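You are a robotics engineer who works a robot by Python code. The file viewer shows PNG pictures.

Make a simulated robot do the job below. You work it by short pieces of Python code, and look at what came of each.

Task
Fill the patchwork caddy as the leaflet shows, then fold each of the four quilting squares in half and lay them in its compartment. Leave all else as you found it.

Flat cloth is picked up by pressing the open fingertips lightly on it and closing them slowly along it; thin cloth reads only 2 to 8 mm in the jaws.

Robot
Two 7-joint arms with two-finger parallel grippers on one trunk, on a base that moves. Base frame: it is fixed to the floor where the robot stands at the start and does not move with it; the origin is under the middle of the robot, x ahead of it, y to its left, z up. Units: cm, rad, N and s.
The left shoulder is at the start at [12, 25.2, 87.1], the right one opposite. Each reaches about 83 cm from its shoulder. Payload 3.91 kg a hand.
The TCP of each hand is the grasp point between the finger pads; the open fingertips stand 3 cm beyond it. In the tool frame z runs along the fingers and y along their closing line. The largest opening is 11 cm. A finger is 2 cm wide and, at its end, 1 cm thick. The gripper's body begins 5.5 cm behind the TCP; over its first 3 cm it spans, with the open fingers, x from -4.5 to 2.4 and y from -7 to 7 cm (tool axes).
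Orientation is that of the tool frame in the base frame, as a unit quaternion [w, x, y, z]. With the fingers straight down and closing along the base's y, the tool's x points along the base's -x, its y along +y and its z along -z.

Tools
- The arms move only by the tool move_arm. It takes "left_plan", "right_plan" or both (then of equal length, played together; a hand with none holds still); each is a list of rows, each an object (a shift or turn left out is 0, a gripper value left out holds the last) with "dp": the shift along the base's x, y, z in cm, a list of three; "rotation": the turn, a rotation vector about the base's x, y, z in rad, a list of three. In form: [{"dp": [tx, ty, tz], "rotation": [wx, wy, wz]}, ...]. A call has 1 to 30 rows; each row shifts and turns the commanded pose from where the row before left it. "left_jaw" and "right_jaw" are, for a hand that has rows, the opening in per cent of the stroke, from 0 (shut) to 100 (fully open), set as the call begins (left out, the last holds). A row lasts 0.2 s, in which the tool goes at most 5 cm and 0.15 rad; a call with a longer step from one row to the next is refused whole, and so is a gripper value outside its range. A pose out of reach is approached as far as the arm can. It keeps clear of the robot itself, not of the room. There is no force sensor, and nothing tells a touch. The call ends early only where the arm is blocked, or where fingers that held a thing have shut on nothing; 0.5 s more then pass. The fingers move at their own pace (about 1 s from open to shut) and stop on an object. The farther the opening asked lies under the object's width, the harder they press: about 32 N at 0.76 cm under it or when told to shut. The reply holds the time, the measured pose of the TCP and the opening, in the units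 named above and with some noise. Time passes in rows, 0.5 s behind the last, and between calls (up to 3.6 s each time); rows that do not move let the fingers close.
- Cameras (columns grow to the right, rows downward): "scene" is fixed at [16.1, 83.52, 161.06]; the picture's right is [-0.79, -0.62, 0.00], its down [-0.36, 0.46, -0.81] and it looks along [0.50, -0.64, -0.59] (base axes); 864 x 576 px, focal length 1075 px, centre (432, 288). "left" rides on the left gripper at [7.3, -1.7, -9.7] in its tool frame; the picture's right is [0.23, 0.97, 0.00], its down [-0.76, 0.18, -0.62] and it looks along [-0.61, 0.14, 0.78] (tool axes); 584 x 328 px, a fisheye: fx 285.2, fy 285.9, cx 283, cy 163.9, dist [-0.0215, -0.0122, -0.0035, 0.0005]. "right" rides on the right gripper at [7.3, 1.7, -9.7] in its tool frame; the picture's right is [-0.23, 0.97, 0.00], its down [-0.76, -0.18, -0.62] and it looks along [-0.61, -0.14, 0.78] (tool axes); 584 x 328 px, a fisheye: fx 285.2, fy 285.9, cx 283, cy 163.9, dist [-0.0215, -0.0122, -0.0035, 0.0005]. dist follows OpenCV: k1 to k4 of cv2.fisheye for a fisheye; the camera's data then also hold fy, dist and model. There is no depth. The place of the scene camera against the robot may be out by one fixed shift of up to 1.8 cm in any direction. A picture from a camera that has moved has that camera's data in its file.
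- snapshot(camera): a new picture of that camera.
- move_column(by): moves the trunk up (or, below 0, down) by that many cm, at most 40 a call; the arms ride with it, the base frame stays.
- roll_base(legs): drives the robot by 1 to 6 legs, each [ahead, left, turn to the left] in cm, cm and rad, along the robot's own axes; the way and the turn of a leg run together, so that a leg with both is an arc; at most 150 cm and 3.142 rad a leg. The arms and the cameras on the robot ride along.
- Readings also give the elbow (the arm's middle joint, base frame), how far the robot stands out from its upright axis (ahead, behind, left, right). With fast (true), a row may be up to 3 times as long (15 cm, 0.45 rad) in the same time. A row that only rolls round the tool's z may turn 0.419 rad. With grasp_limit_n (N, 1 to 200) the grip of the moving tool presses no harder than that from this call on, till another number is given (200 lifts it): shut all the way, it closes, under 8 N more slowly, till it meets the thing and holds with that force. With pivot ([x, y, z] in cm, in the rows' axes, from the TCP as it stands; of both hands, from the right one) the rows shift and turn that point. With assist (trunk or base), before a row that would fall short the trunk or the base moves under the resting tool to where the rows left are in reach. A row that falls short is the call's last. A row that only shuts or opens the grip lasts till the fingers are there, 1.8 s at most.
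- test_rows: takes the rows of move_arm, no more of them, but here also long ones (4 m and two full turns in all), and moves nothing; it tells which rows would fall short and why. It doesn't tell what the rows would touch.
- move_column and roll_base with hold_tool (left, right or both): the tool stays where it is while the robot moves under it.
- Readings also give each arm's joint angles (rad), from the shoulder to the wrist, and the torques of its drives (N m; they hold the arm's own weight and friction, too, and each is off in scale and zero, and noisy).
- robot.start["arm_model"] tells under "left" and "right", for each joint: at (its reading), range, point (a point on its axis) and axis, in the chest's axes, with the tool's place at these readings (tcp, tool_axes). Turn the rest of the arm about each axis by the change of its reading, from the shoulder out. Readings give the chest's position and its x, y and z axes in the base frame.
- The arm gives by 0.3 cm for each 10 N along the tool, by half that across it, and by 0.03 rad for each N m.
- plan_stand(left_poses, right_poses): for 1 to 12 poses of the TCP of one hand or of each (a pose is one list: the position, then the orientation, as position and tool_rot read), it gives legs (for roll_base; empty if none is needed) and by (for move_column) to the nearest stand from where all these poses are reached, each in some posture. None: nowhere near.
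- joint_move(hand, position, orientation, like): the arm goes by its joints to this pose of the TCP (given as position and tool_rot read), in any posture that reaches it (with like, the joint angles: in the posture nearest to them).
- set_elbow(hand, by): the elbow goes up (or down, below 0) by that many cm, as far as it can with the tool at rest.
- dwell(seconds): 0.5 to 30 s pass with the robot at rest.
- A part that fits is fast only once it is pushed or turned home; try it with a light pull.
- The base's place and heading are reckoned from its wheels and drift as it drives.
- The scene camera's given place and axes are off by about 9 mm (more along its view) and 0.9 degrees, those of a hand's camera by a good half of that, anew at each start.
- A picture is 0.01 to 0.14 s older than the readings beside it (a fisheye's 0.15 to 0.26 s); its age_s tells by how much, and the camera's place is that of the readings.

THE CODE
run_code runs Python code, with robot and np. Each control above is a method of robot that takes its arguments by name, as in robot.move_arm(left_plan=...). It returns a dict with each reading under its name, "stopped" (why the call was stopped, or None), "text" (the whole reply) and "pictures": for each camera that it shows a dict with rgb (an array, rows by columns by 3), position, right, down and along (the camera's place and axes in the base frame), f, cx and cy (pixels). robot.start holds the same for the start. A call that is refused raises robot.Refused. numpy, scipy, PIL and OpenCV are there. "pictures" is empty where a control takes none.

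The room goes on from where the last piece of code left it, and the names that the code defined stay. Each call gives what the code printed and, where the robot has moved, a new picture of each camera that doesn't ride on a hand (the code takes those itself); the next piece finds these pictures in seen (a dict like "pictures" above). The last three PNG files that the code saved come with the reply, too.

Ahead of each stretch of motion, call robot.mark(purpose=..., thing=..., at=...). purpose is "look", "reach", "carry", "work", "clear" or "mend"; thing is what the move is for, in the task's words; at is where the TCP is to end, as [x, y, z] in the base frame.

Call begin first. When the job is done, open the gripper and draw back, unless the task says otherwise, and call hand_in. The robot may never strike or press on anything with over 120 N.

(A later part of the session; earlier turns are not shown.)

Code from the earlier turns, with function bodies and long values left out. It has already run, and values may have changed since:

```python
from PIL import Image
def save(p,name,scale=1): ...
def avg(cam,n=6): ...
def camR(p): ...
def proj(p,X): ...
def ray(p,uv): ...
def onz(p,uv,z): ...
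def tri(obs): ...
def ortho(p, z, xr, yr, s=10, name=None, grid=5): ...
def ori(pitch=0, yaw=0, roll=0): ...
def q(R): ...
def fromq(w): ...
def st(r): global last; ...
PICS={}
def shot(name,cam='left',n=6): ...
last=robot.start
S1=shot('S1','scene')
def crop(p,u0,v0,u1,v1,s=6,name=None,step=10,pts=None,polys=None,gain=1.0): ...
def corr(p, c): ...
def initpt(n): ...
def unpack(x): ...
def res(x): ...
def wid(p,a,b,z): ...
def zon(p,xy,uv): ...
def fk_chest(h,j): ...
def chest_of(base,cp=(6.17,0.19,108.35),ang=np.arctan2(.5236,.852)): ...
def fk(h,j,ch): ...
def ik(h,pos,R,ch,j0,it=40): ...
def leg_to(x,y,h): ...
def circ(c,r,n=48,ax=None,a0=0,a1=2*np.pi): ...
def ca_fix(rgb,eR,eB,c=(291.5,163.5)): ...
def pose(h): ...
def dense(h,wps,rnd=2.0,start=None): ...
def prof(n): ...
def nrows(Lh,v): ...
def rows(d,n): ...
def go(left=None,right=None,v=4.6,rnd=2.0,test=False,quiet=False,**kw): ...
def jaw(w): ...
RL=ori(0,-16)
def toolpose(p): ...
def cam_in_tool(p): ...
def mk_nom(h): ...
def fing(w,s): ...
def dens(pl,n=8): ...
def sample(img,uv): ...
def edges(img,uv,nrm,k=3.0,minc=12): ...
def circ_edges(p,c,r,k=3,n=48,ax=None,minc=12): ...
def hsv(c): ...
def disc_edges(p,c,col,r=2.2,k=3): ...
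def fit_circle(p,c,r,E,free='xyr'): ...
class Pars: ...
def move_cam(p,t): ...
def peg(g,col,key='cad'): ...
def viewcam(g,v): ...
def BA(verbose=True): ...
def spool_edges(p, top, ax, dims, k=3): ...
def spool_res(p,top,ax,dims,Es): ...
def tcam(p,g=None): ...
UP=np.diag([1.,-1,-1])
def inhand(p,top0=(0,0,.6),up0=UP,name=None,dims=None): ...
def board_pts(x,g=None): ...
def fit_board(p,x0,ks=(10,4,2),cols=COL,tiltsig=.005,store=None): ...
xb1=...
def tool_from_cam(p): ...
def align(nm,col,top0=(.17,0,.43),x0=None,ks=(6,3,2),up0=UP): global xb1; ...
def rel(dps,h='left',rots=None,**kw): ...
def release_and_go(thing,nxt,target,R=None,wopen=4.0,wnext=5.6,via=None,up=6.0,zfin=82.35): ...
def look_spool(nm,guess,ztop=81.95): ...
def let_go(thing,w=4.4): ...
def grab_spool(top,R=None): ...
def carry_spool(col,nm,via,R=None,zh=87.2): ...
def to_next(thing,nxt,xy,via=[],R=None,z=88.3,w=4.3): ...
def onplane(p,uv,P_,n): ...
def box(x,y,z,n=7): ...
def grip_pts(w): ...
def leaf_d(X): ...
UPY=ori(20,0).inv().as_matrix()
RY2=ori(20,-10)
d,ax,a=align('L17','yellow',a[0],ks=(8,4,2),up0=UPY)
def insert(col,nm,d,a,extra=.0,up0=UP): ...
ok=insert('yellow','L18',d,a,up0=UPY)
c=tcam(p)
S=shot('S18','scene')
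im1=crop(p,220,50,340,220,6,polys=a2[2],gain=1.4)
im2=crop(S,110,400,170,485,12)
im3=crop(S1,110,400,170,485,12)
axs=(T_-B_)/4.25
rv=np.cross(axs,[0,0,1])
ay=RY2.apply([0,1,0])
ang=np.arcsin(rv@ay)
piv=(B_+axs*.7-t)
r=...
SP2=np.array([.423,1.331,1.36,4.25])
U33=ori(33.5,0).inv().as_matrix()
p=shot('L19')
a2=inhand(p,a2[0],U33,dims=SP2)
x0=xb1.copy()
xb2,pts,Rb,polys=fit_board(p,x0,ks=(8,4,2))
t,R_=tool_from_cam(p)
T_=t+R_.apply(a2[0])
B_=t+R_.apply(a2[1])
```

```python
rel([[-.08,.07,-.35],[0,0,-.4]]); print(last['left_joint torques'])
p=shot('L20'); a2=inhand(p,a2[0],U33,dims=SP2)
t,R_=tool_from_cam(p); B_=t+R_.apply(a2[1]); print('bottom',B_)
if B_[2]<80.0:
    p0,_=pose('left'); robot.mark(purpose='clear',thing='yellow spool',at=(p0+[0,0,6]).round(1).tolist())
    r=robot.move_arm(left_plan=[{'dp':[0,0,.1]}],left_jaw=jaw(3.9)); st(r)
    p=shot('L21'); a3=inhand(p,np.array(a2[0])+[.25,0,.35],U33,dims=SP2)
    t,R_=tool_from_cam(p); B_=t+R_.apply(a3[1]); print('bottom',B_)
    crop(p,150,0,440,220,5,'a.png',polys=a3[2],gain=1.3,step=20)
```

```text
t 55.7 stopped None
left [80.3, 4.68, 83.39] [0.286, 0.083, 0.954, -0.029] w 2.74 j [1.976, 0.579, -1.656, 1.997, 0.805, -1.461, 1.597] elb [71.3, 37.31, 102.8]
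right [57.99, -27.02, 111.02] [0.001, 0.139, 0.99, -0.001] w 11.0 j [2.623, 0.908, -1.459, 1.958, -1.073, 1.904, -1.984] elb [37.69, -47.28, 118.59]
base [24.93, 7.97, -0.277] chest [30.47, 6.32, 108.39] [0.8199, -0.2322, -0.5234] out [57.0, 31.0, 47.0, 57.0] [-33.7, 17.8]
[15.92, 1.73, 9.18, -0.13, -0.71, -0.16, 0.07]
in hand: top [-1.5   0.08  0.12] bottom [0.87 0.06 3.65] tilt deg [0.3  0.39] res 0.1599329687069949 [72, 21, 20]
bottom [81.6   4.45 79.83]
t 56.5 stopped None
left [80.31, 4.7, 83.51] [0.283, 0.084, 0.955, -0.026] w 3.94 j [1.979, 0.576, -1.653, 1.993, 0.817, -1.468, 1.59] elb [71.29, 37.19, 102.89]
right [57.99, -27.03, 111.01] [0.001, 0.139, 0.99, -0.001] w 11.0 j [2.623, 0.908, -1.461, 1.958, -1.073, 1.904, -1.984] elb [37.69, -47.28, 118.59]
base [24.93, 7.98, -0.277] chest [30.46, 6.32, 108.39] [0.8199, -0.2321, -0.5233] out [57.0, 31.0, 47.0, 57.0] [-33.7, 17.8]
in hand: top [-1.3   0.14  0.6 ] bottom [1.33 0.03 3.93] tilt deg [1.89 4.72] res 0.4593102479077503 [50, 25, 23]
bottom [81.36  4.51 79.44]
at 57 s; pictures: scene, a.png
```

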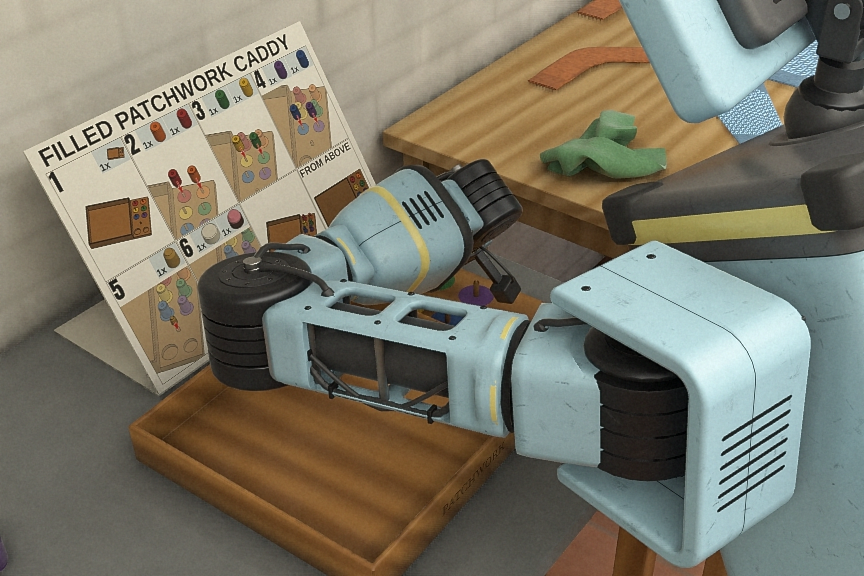

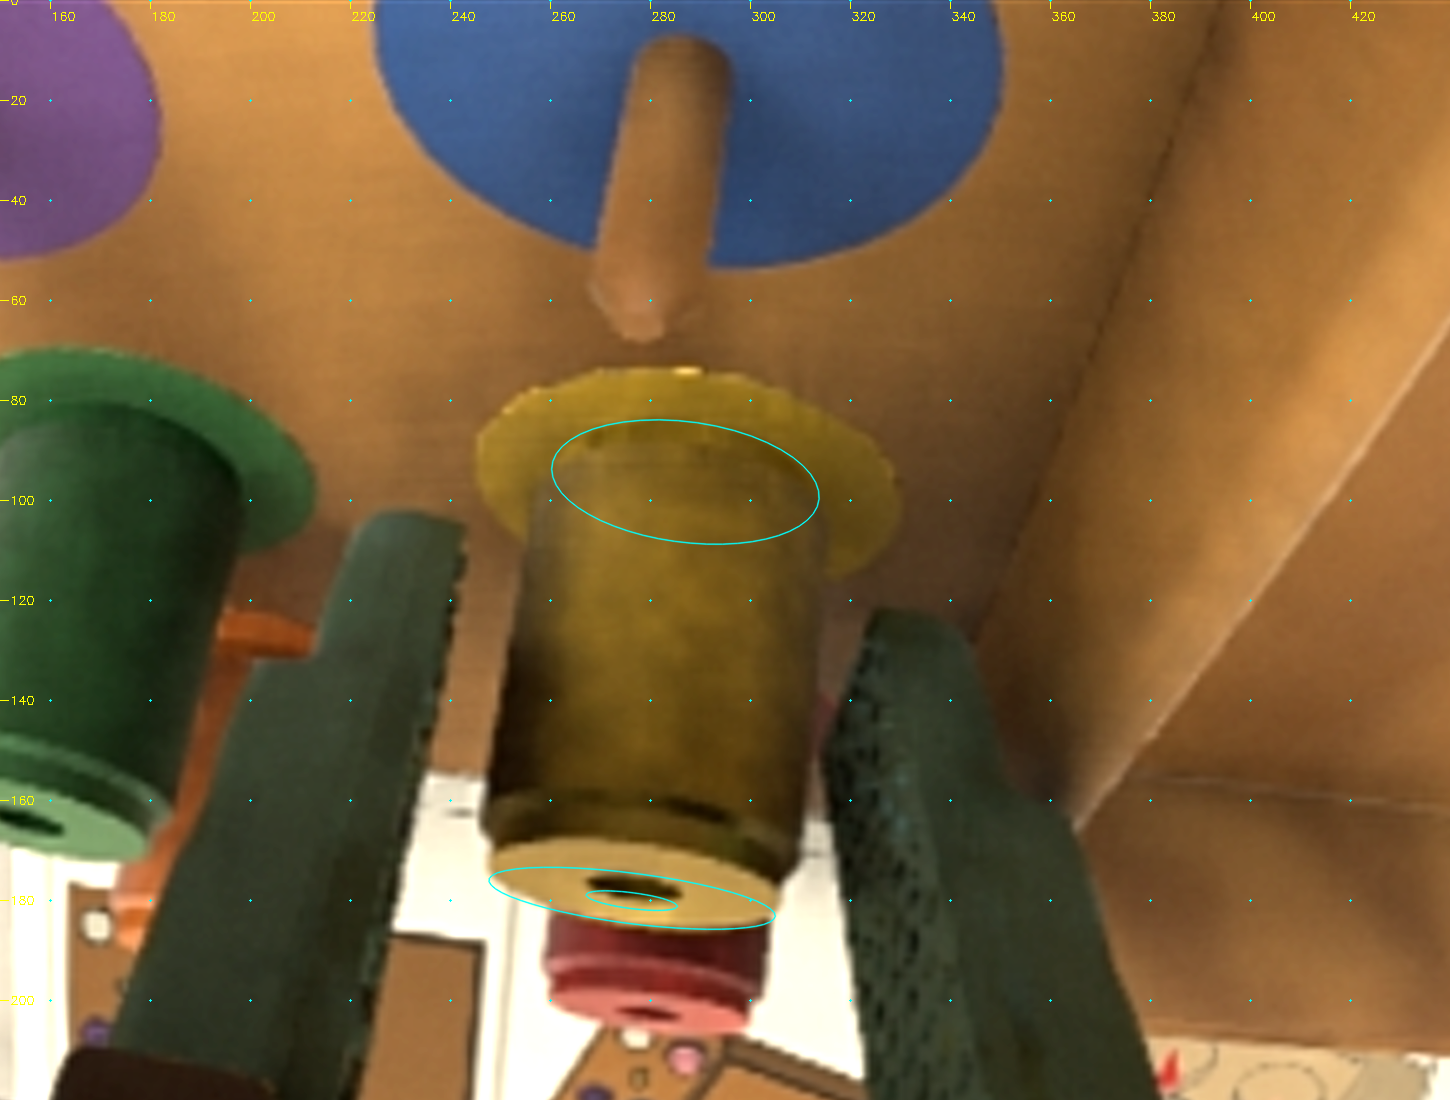

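```python
p0,R0_=pose('left')
robot.mark(purpose='reach',thing='purple spool',at=[89.6,58.3,82.4])
w=[(p0+[0,0,6.5],R0_),((89,55,91),RL),((89.6,58.3,88.3),RL)]
if 'every row' in go(left=w,rnd=1.6,test=True):
    go(left=w,rnd=1.6)
    top=look_spool('L22',(89.6,58.3))
    S=shot('S22','scene'); crop(S,330,215,520,345,6,'b.png',step=0)
```

```text
16 rows: every row is in reach
t 60.1 stopped None
left [89.55, 58.37, 88.22] [0.003, 0.136, 0.991, -0.001] w 3.94 j [2.087, 1.307, -1.524, 1.086, 1.56, -1.574, -0.218] elb [58.61, 57.1, 107.01]
right [57.99, -27.03, 111.02] [0.001, 0.139, 0.99, -0.001] w 11.0 j [2.625, 0.908, -1.459, 1.958, -1.073, 1.906, -1.984] elb [37.69, -47.28, 118.59]
base [24.93, 7.97, -0.277] chest [30.47, 6.32, 108.35] [0.8196, -0.2321, -0.5238] out [53.0, 31.0, 72.0, 57.0] [-33.7, 17.8]
spool top [89.77 58.45 81.86] res 0.115 [72, 26, 23]
at 60 s; pictures: scene, a.png, b.png
```

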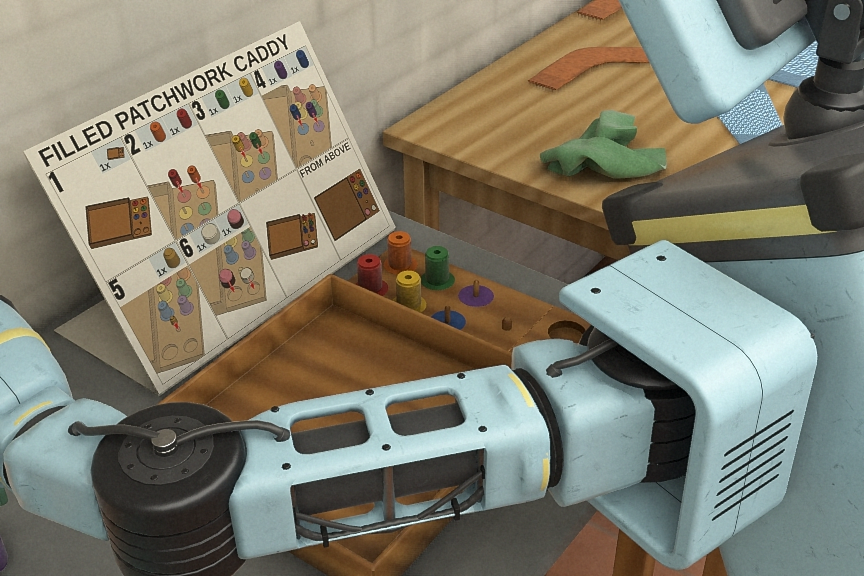

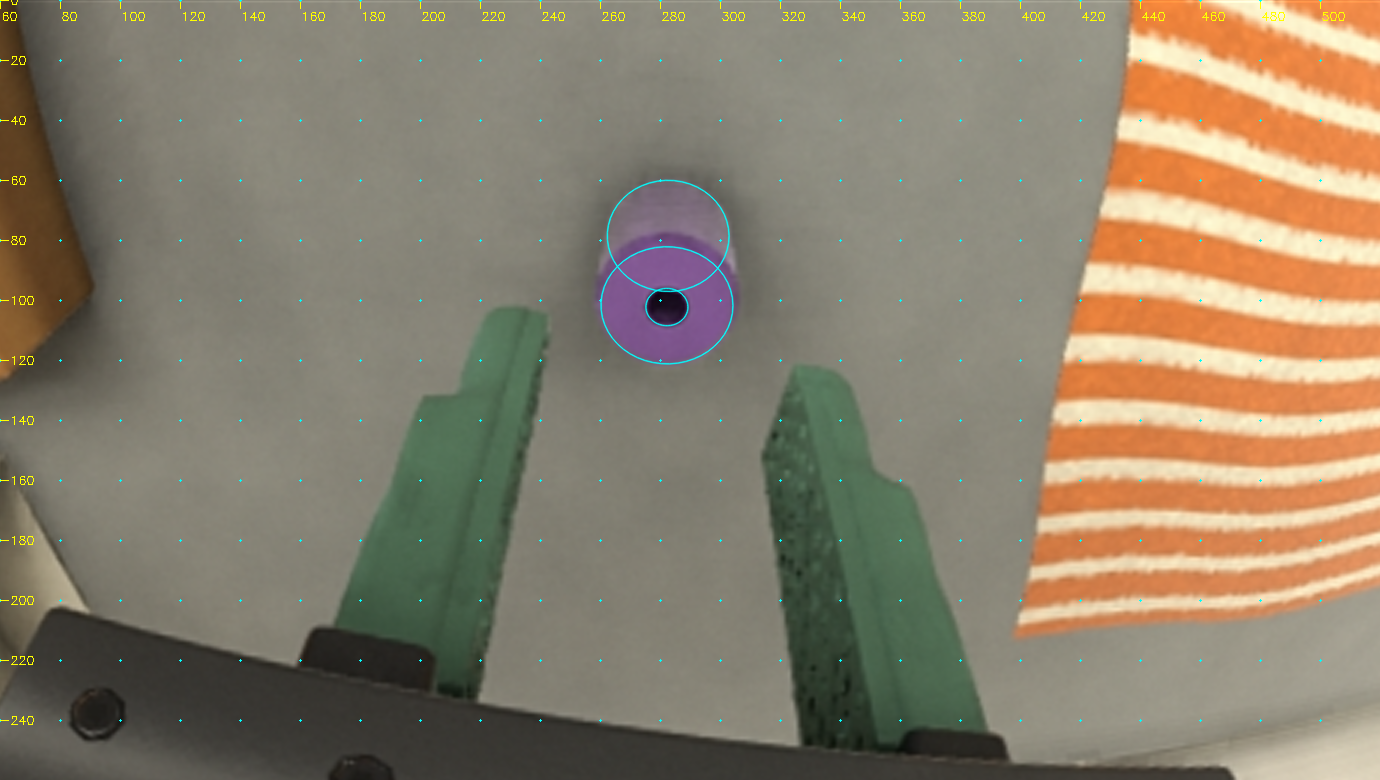

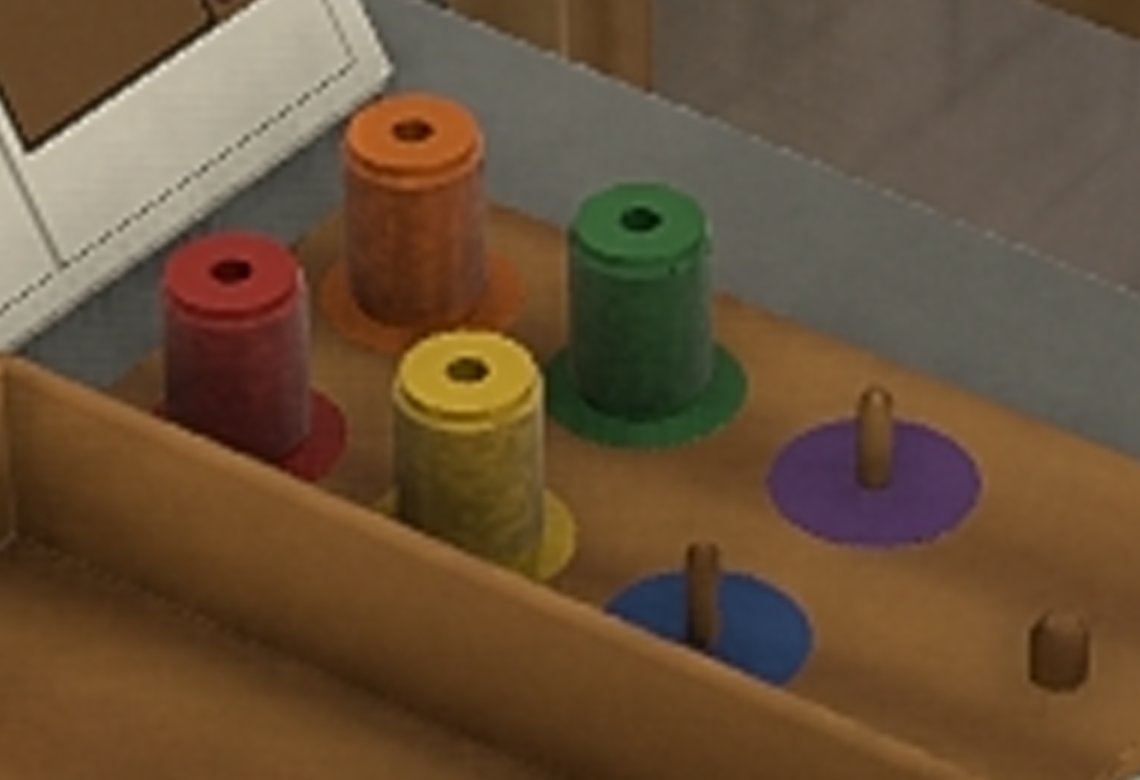

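```python
xb1=np.array([81.6,1.45,79.2,np.radians(2.4),0,0])
if grab_spool(top):
    d,ax,a=carry_spool('purple','L23',[],zh=86.9)
```

```text
t 61.0 stopped None
left [89.77, 58.33, 82.34] [-0.002, 0.141, 0.99, 0.001] w 3.94 j [1.955, 1.279, -1.536, 1.047, 1.59, -1.44, -0.239] elb [59.31, 56.6, 105.32]
right [57.99, -27.03, 111.02] [0.001, 0.139, 0.99, -0.001] w 11.0 j [2.625, 0.908, -1.459, 1.958, -1.073, 1.906, -1.984] elb [37.69, -47.28, 118.59]
base [24.93, 7.97, -0.277] chest [30.47, 6.31, 108.35] [0.8196, -0.2321, -0.5238] out [53.0, 31.0, 72.0, 57.0] [-33.7, 17.8]
t 62.2 stopped None
left [89.77, 58.34, 82.36] [-0.001, 0.14, 0.99, 0.001] w 2.81 j [1.955, 1.279, -1.536, 1.049, 1.588, -1.44, -0.239] elb [59.21, 56.61, 105.32]
right [57.99, -27.03, 111.02] [0.001, 0.139, 0.99, -0.001] w 11.0 j [2.625, 0.908, -1.459, 1.958, -1.073, 1.906, -1.984] elb [37.69, -47.28, 118.59]
base [24.93, 7.97, -0.277] chest [30.47, 6.32, 108.35] [0.8196, -0.2321, -0.5238] out [53.0, 31.0, 72.0, 57.0] [-33.7, 17.8]
in hand: top [0.1  0.01 0.49] bottom [ 0.09 -0.01  4.29] tilt deg [ 0.42 -0.24] res 0.15739651472948085 [72, 26, 23]
19 rows: every row is in reach
t 66.3 stopped None
left [76.04, -1.86, 87.03] [-0.001, 0.14, 0.99, -0.002] w 2.81 j [2.105, 0.328, -1.588, 1.599, 1.557, -1.545, 1.265] elb [72.4, 28.8, 106.69]
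right [57.99, -27.03, 111.01] [0.001, 0.139, 0.99, -0.001] w 11.0 j [2.623, 0.908, -1.459, 1.958, -1.073, 1.906, -1.984] elb [37.69, -47.28, 118.59]
base [24.93, 7.98, -0.277] chest [30.46, 6.31, 108.38] [0.8198, -0.2321, -0.5235] out [57.0, 31.0, 39.0, 57.0] [-33.7, 17.8]
in hand: top [0.13 0.01 0.45] bottom [ 0.12 -0.    4.25] tilt deg [ 0.19 -0.16] res 0.13513188971309512 [72, 26, 24]
board [81.58  1.4  79.  ] [ 2.36 -0.53  0.11] res 0.137 {'orange': 6, 'yellow': 25, 'purple': 34, 'blue': 48}
bottom [75.9  -1.85 82.42] axis [0.   0.01 1.  ] peg tip [75.94 -1.91 81.44] err [ 0.03 -0.05 -0.98]
at 66 s; pictures: scene, a.png
```

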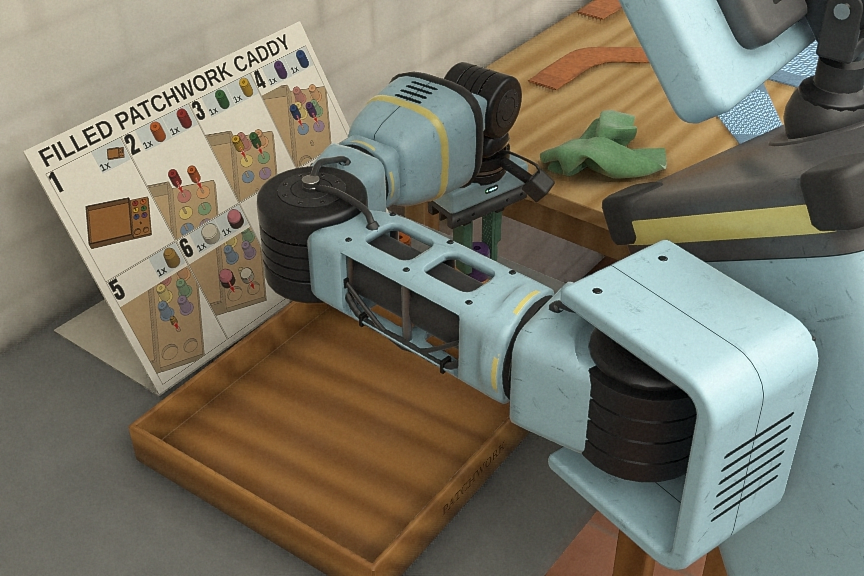

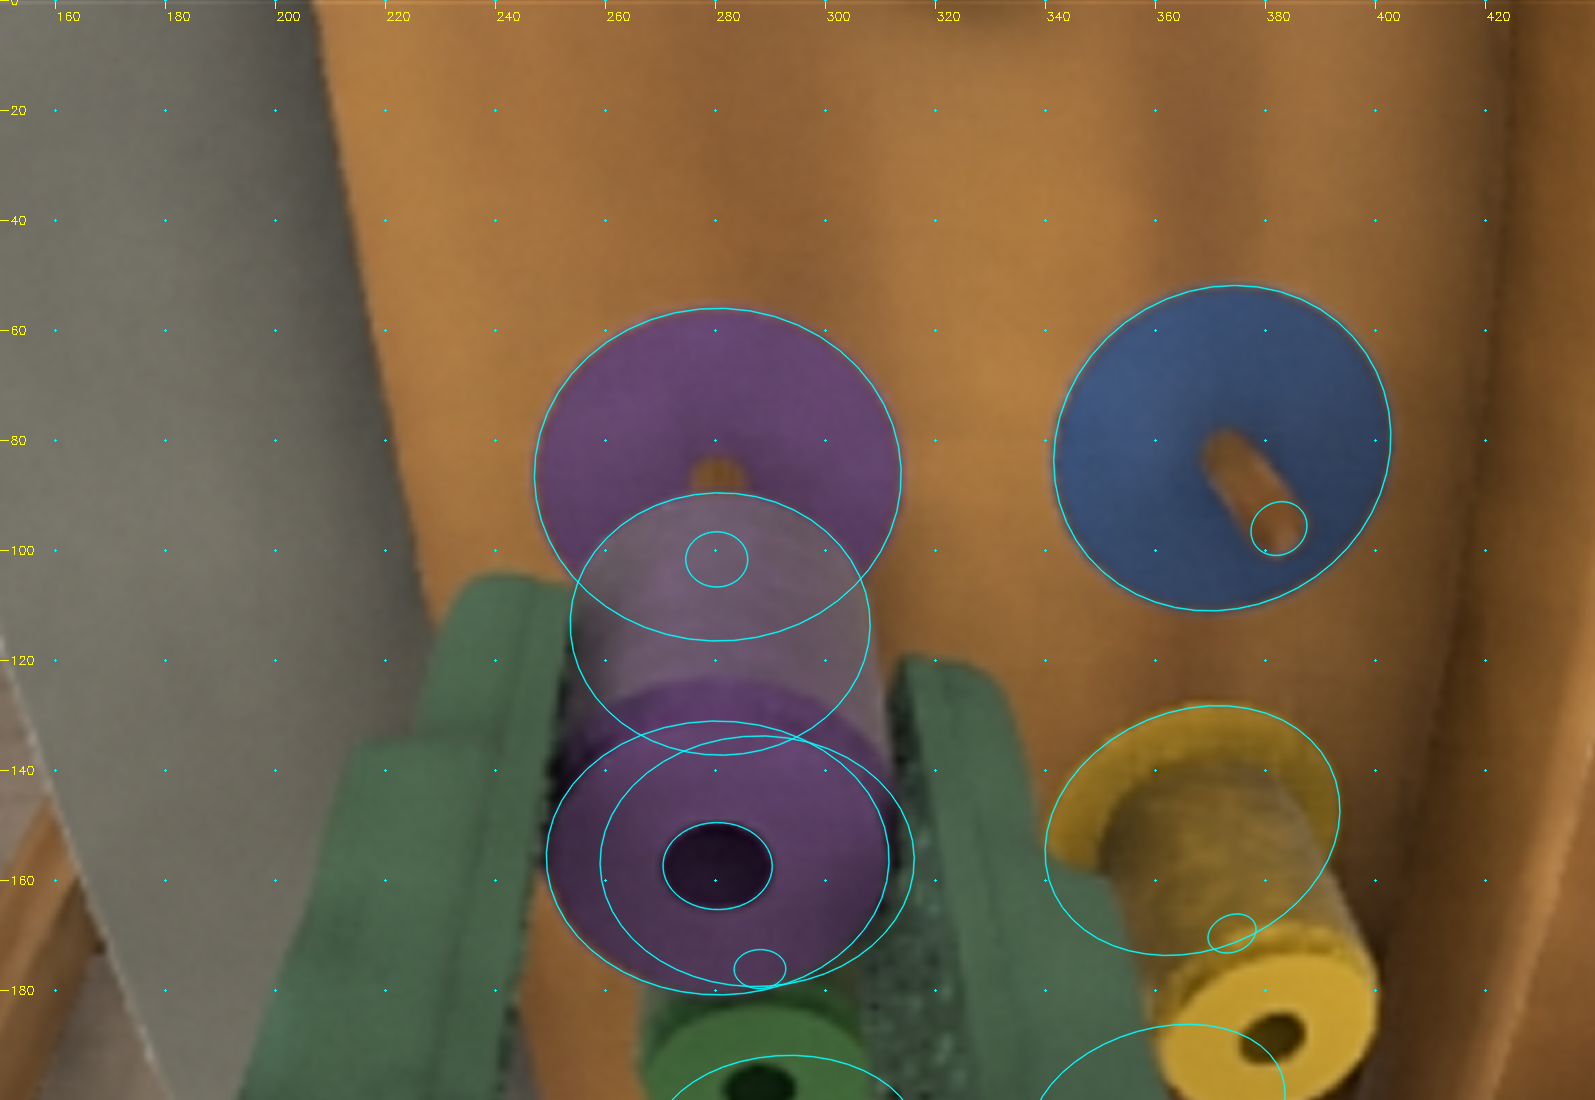

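```python
d=np.array([-.02,-.05,-.88])
ok=insert('purple','L24',d,a); print(ok)
import shutil; shutil.copy('a.png','b.png')
if ok:
    to_next('purple spool','blue spool',(63.5,64.1),via=[((72,40,91.5),RL)])
    top=look_spool('L25',(63.5,64.1))
```

```text
t 67.8 stopped None
left [76.04, -1.84, 84.17] [-0.001, 0.14, 0.99, -0.002] w 2.81 j [2.054, 0.325, -1.607, 1.587, 1.511, -1.51, 1.258] elb [72.31, 28.68, 105.1]
right [57.9, -26.96, 111.07] [0.002, 0.139, 0.99, -0.001] w 11.0 j [2.623, 0.908, -1.459, 1.958, -1.073, 1.904, -1.984] elb [37.69, -47.28, 118.59]
base [24.92, 7.98, -0.277] chest [30.38, 6.37, 108.41] [0.8203, -0.2323, -0.5226] out [57.0, 31.0, 39.0, 57.0] [-33.7, 17.8]
[15.75, 0.77, 8.23, -1.16, -0.39, 0.61, -0.03]
in hand: top [0.14 0.01 0.43] bottom [ 0.12 -0.01  4.23] tilt deg [ 0.25 -0.36] res 0.11646461780909845 [72, 26, 24]
board [81.58  1.57 79.37] [ 2.37 -0.25  0.01] res 0.143 {'green': 8, 'yellow': 21, 'purple': 25, 'blue': 46}
bottom [75.91 -1.84 79.58] axis [-0.    0.01  1.  ] peg tip [75.93 -1.75 81.78] err [0.03 0.09 2.2 ]
gap to board 0.057446063475788844 slip [ 0.01 -0.   -0.02]
True
t 68.5 stopped None
left [76.04, -1.86, 84.05] [-0.001, 0.141, 0.99, -0.002] w 4.32 j [2.054, 0.326, -1.609, 1.59, 1.51, -1.508, 1.262] elb [72.29, 28.8, 105.01]
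right [58.0, -27.04, 111.02] [0.001, 0.139, 0.99, -0.001] w 11.0 j [2.623, 0.908, -1.459, 1.958, -1.073, 1.906, -1.984] elb [37.69, -47.28, 118.59]
base [24.93, 7.97, -0.277] chest [30.47, 6.32, 108.4] [0.8198, -0.2322, -0.5234] out [57.0, 31.0, 39.0, 57.0] [-33.7, 17.8]
t 72.9 stopped None
left [63.53, 64.1, 88.28] [-0.001, 0.137, 0.991, 0.002] w 4.32 j [2.18, 2.124, -1.607, 1.909, 1.543, -1.597, -0.213] elb [32.7, 62.88, 106.6]
right [57.99, -27.03, 111.01] [0.001, 0.139, 0.99, -0.001] w 11.0 j [2.618, 0.909, -1.464, 1.963, -1.077, 1.899, -1.986] elb [37.59, -47.29, 118.82]
base [24.93, 7.97, -0.277] chest [30.39, 6.32, 108.63] [0.8213, -0.2325, -0.5209] out [46.0, 31.0, 70.0, 57.0] [-33.7, 17.8]
spool top [63.63 63.97 82.16] res 0.127 [72, 25, 23]
at 73 s; pictures: scene, b.png, a.png
```

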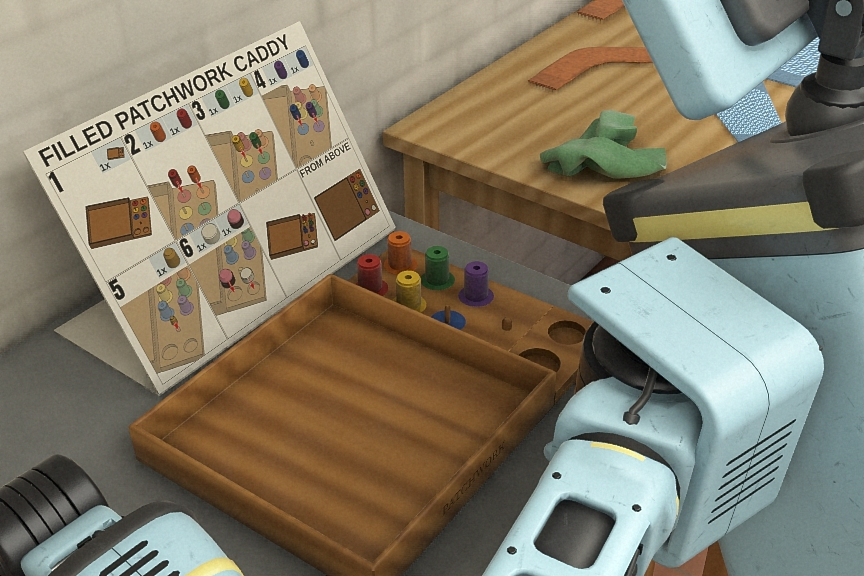

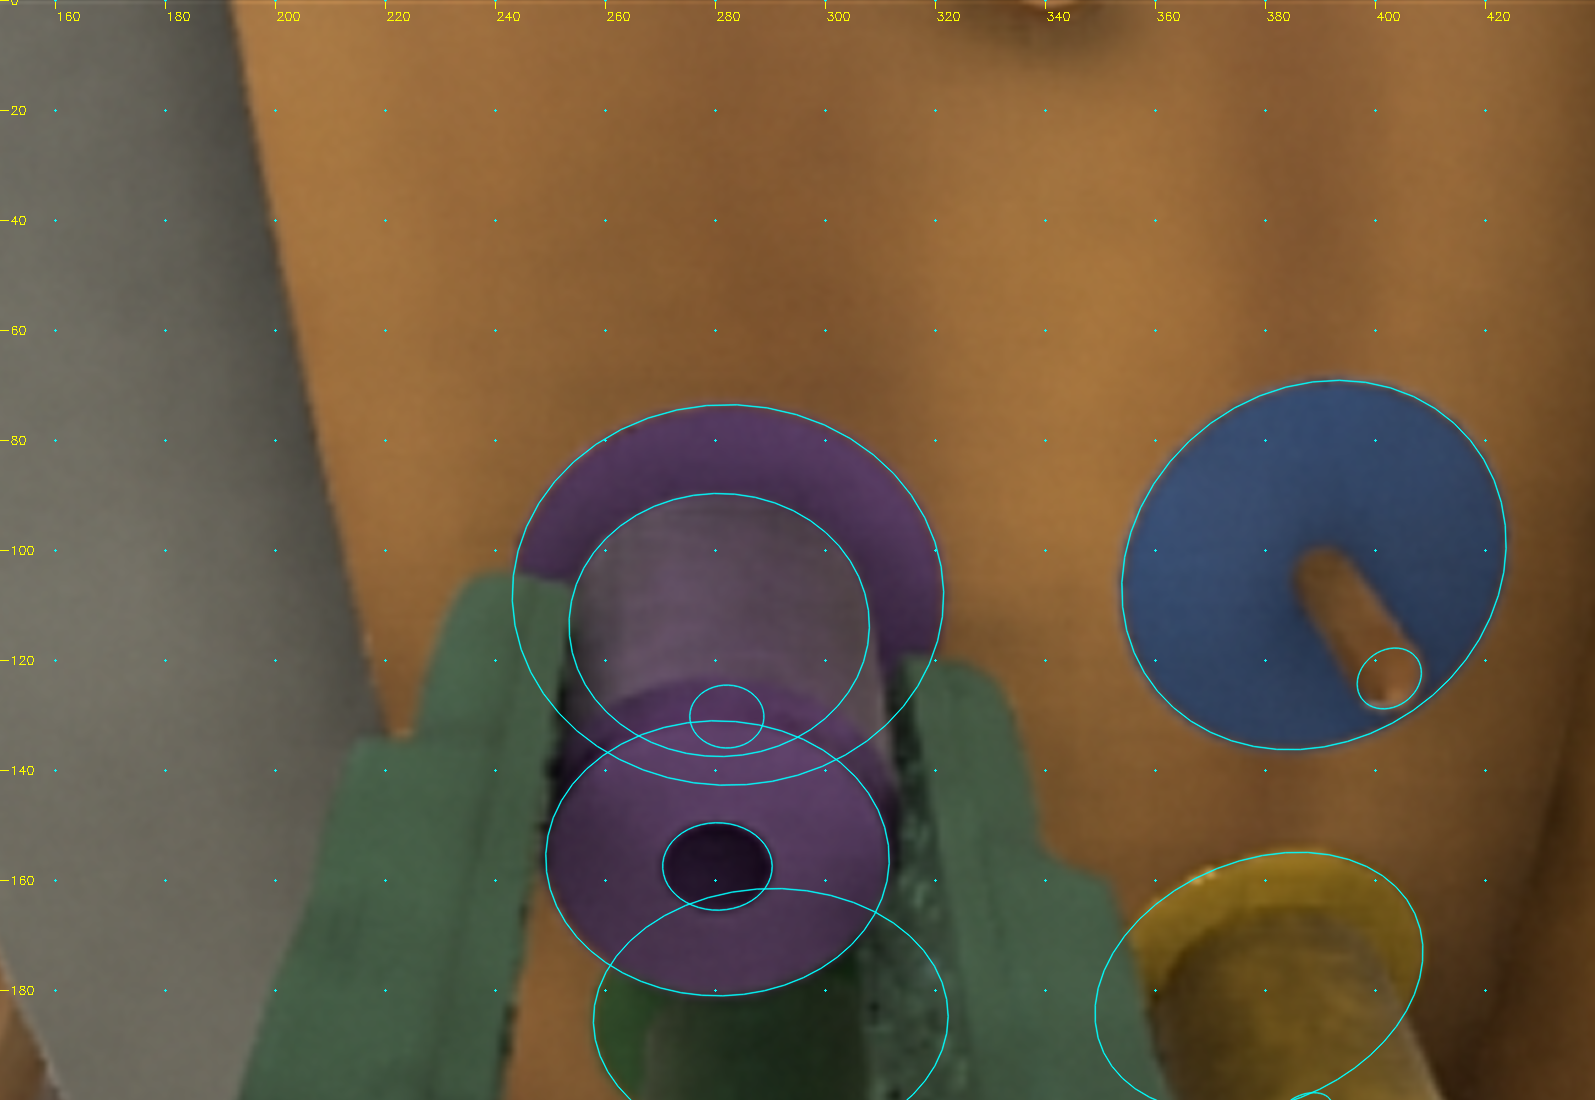

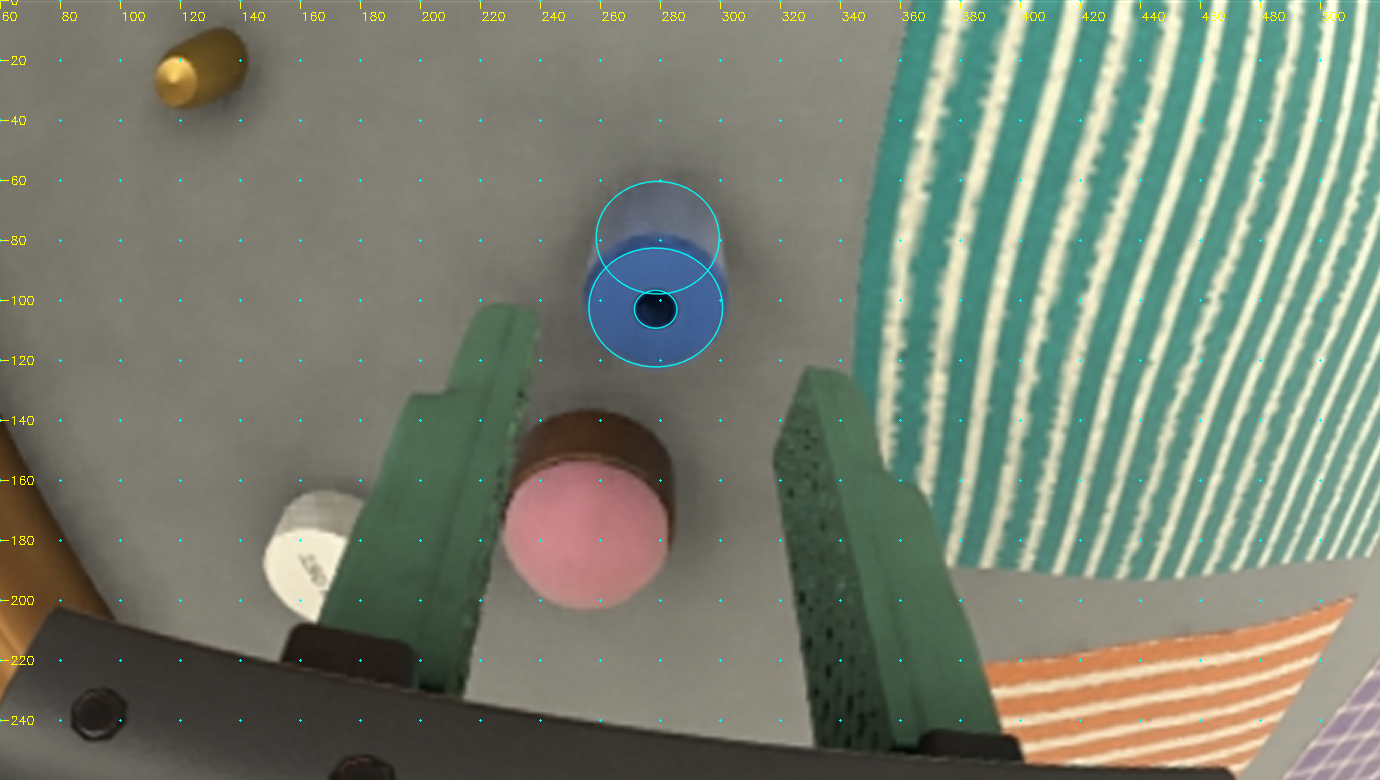

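```python
xb1=np.array([81.58,1.45,79.2,np.radians(2.4),0,0])
if grab_spool(top):
    d,ax,a=carry_spool('blue','L26',[((72,40,91.5),RL)],zh=86.9)
```

```text
t 73.7 stopped None
left [63.64, 63.99, 82.59] [0.002, 0.142, 0.99, -0.001] w 4.32 j [2.168, 2.117, -1.758, 1.895, 1.504, -1.431, -0.222] elb [33.0, 62.89, 105.98]
right [58.0, -27.03, 111.06] [0.001, 0.139, 0.99, -0.001] w 11.0 j [2.628, 0.906, -1.457, 1.955, -1.07, 1.909, -1.984] elb [37.7, -47.2, 118.49]
base [24.93, 7.97, -0.277] chest [30.49, 6.34, 108.19] [0.8188, -0.2319, -0.5251] out [46.0, 31.0, 70.0, 57.0] [-33.7, 17.8]
t 75.1 stopped None
left [63.64, 64.01, 82.6] [0.002, 0.142, 0.99, -0.001] w 2.86 j [2.168, 2.117, -1.758, 1.895, 1.504, -1.431, -0.222] elb [33.0, 62.89, 105.98]
right [58.0, -27.03, 111.01] [0.001, 0.139, 0.99, -0.001] w 11.0 j [2.628, 0.906, -1.459, 1.955, -1.07, 1.908, -1.984] elb [37.7, -47.2, 118.49]
base [24.93, 7.97, -0.277] chest [30.49, 6.33, 108.2] [0.8188, -0.2319, -0.5251] out [46.0, 31.0, 70.0, 57.0] [-33.7, 17.8]
in hand: top [0.05 0.03 0.39] bottom [ 0.09 -0.04  4.19] tilt deg [1.13 0.61] res 0.17109118419688182 [72, 25, 24]
19 rows: every row is in reach
t 79.4 stopped None
left [75.73, 4.25, 86.88] [0.0, 0.136, 0.991, -0.003] w 2.86 j [2.086, 0.511, -1.576, 1.782, 1.538, -1.55, 1.272] elb [72.01, 35.01, 106.5]
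right [58.0, -27.04, 111.02] [0.001, 0.139, 0.99, -0.001] w 11.0 j [2.62, 0.909, -1.463, 1.962, -1.077, 1.901, -1.986] elb [37.7, -47.3, 118.7]
base [24.93, 7.97, -0.277] chest [30.42, 6.32, 108.57] [0.8209, -0.2324, -0.5216] out [55.0, 31.0, 45.0, 57.0] [-33.7, 17.8]
in hand: top [0.02 0.02 0.43] bottom [ 0.04 -0.02  4.22] tilt deg [0.61 0.36] res 0.13087350433412914 [72, 26, 24]
board [81.62  1.6  79.45] [ 2.34 -0.53 -0.03] res 0.122 {'orange': 13, 'red': 8, 'green': 9, 'purple': 33, 'blue': 32}
bottom [75.66  4.21 82.31] axis [0.01 0.01 1.  ] peg tip [75.72  4.48 81.82] err [ 0.06  0.27 -0.49]
at 79 s; pictures: scene, a.png
```

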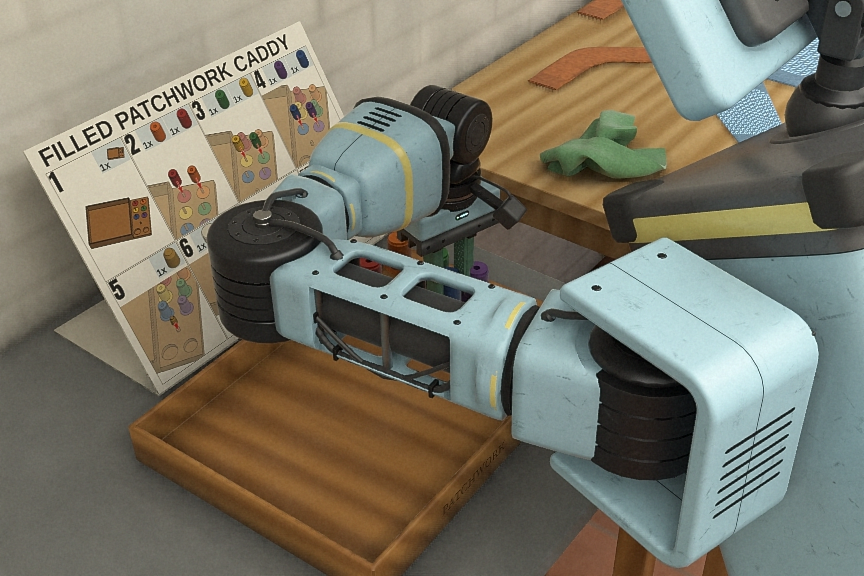

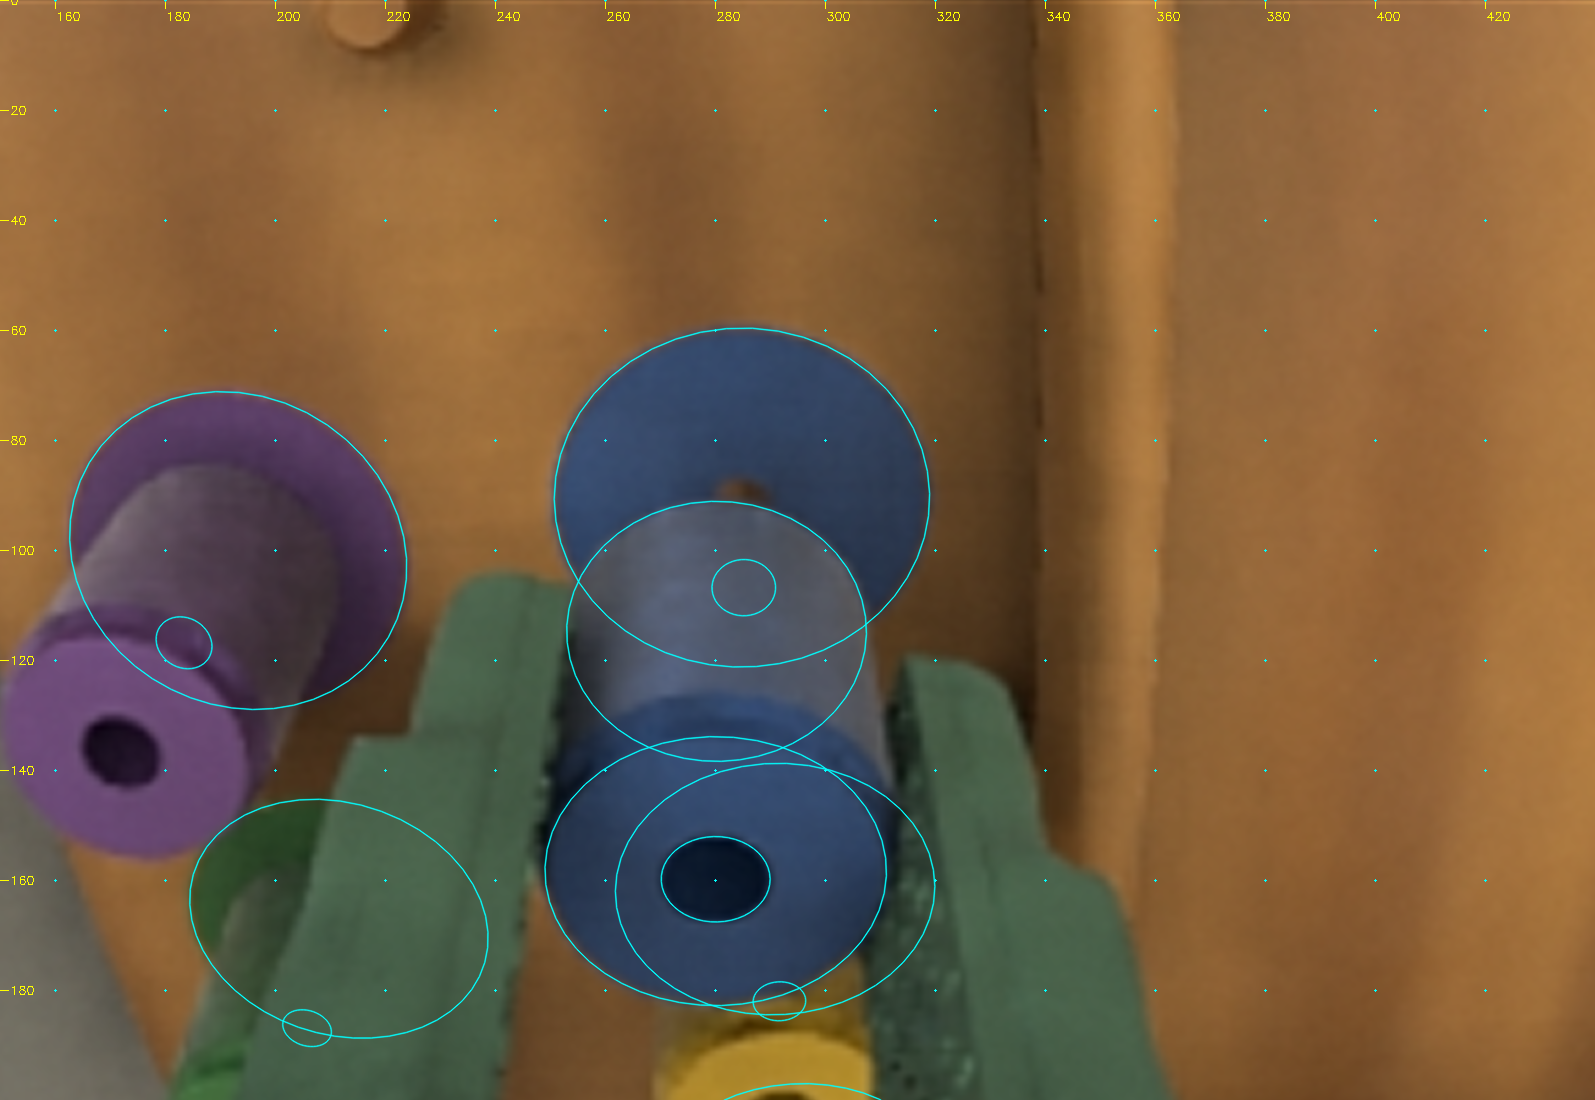

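```python
rel([[d[0],d[1],-.15]])
d,ax,a=align('L27','blue',a[0])
if np.hypot(d[0],d[1])<.12:
    d[2]=min(d[2],-.4)
    ok=insert('blue','L28',d,a,extra=-.05); print(ok)
```

```text
t 79.9 stopped None
left [75.78, 4.54, 86.78] [0.0, 0.136, 0.991, -0.003] w 2.84 j [2.084, 0.518, -1.578, 1.785, 1.536, -1.548, 1.269] elb [71.88, 35.21, 106.39]
right [58.0, -27.02, 111.02] [0.001, 0.139, 0.99, -0.001] w 11.0 j [2.62, 0.909, -1.463, 1.962, -1.077, 1.901, -1.986] elb [37.6, -47.3, 118.7]
base [24.93, 7.97, -0.277] chest [30.42, 6.34, 108.57] [0.8209, -0.2325, -0.5216] out [55.0, 31.0, 45.0, 57.0] [-33.7, 17.8]
in hand: top [0.02 0.02 0.42] bottom [ 0.04 -0.02  4.22] tilt deg [0.61 0.36] res 0.12462396753044243 [72, 25, 24]
board [81.65  1.77 79.4 ] [ 2.41 -0.52  0.03] res 0.117 {'orange': 13, 'red': 7, 'green': 11, 'purple': 33, 'blue': 32}
bottom [75.72  4.5  82.19] axis [0.01 0.01 1.  ] peg tip [75.75  4.63 81.78] err [ 0.03  0.13 -0.41]
at 80 s; pictures: scene, a.png
```

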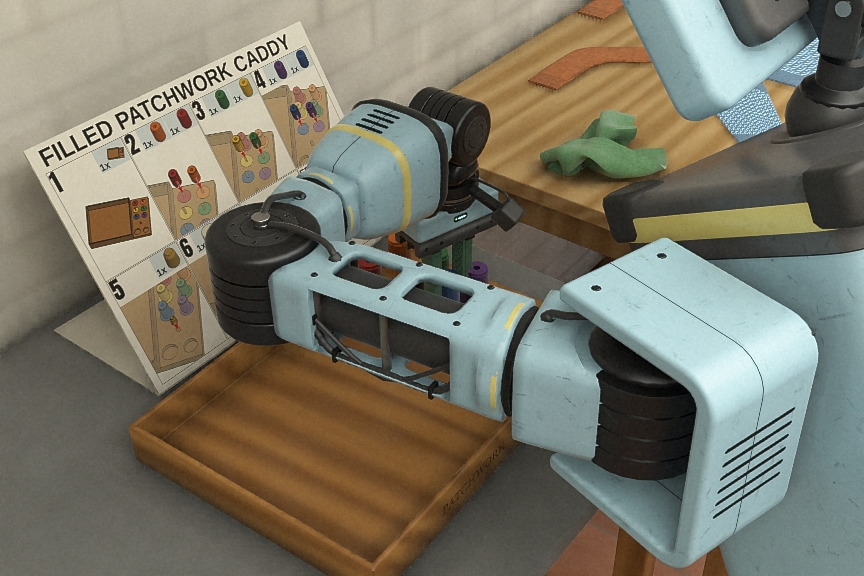

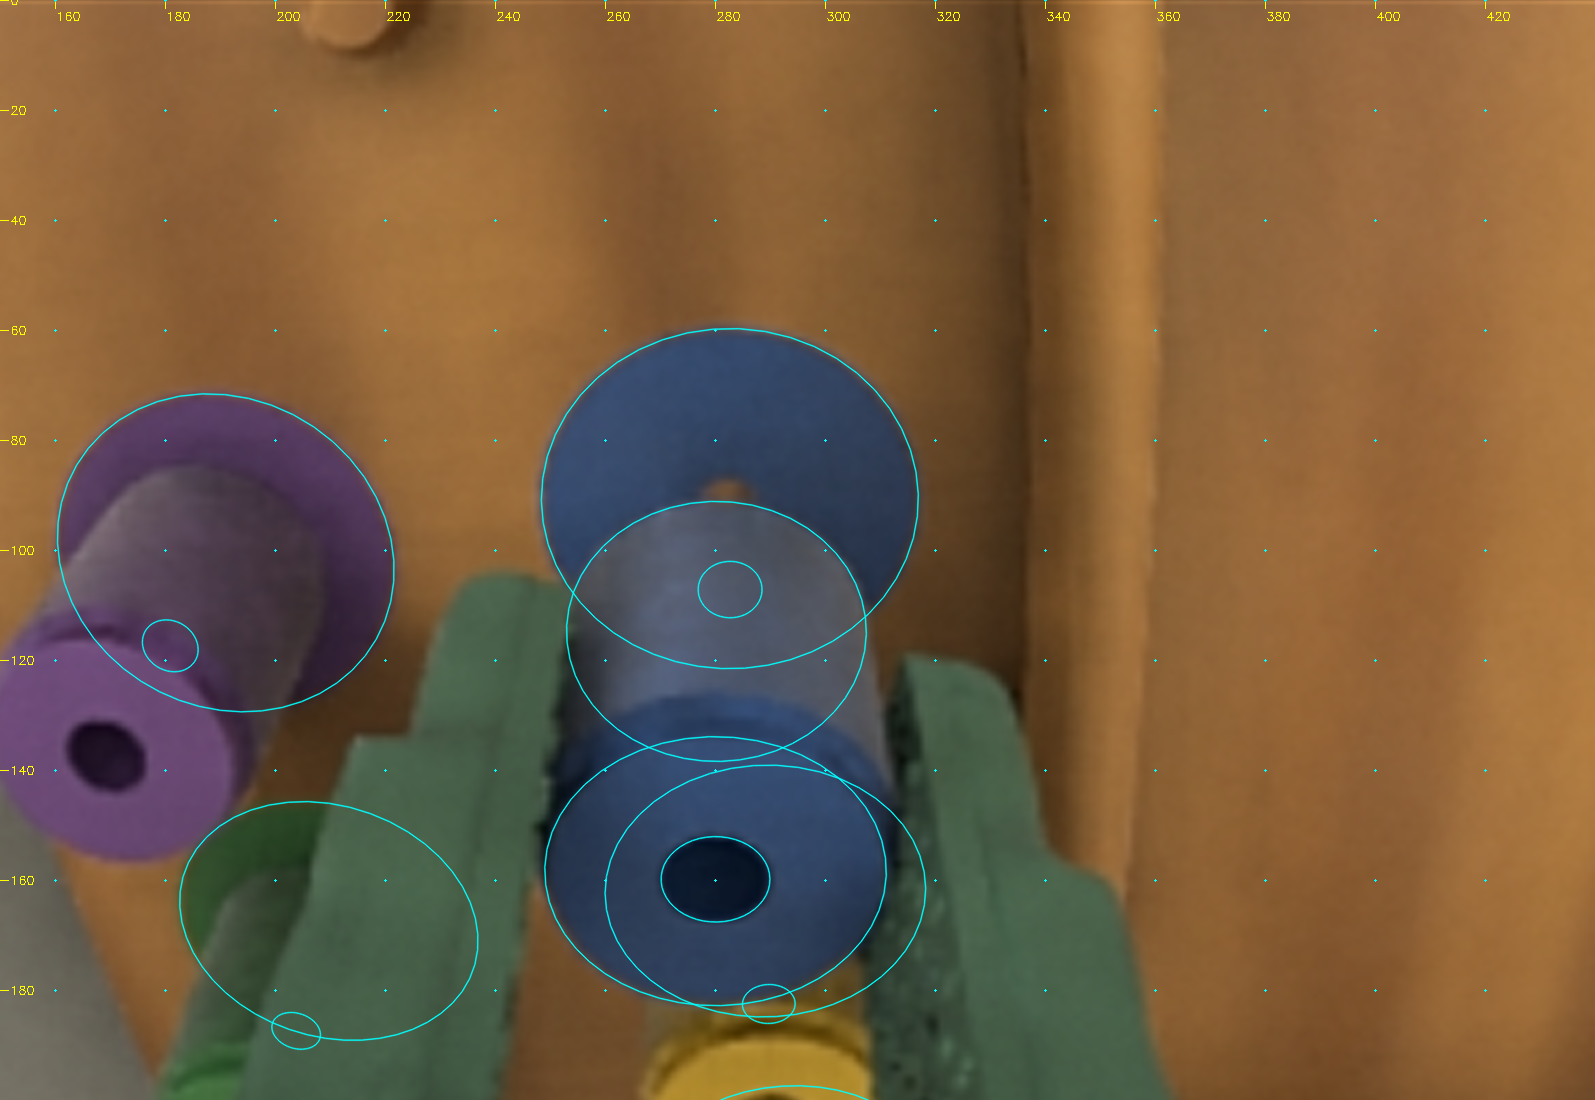

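```python
d=np.array([.03,.11,-.45])
ok=insert('blue','L28',d,a,extra=-.05); print(ok)
```

```text
t 81.4 stopped None
left [75.73, 4.56, 84.16] [-0.001, 0.137, 0.991, -0.003] w 2.84 j [2.065, 0.52, -1.62, 1.782, 1.508, -1.499, 1.267] elb [71.91, 35.22, 105.42]
right [57.97, -27.05, 111.05] [0.001, 0.139, 0.99, -0.001] w 11.0 j [2.627, 0.908, -1.459, 1.957, -1.072, 1.906, -1.984] elb [37.7, -47.3, 118.6]
base [24.93, 7.97, -0.277] chest [30.44, 6.3, 108.33] [0.8196, -0.232, -0.5239] out [55.0, 31.0, 46.0, 57.0] [-33.7, 17.8]
[16.23, 2.04, 8.18, -2.29, -0.68, -0.35, -0.01]
in hand: top [0.03 0.02 0.42] bottom [ 0.05 -0.03  4.21] tilt deg [0.67 0.32] res 0.11680262175004481 [72, 26, 24]
board [81.61  1.59 79.38] [ 2.35 -0.43 -0.18] res 0.113 {'green': 10, 'yellow': 9, 'purple': 34, 'blue': 23}
bottom [75.66  4.53 79.59] axis [0.01 0.02 1.  ] peg tip [75.7   4.46 81.74] err [ 0.04 -0.07  2.16]
gap to board 0.10455161140681402 slip [ 0.01 -0.   -0.01]
True
at 81 s; pictures: scene, a.png
```

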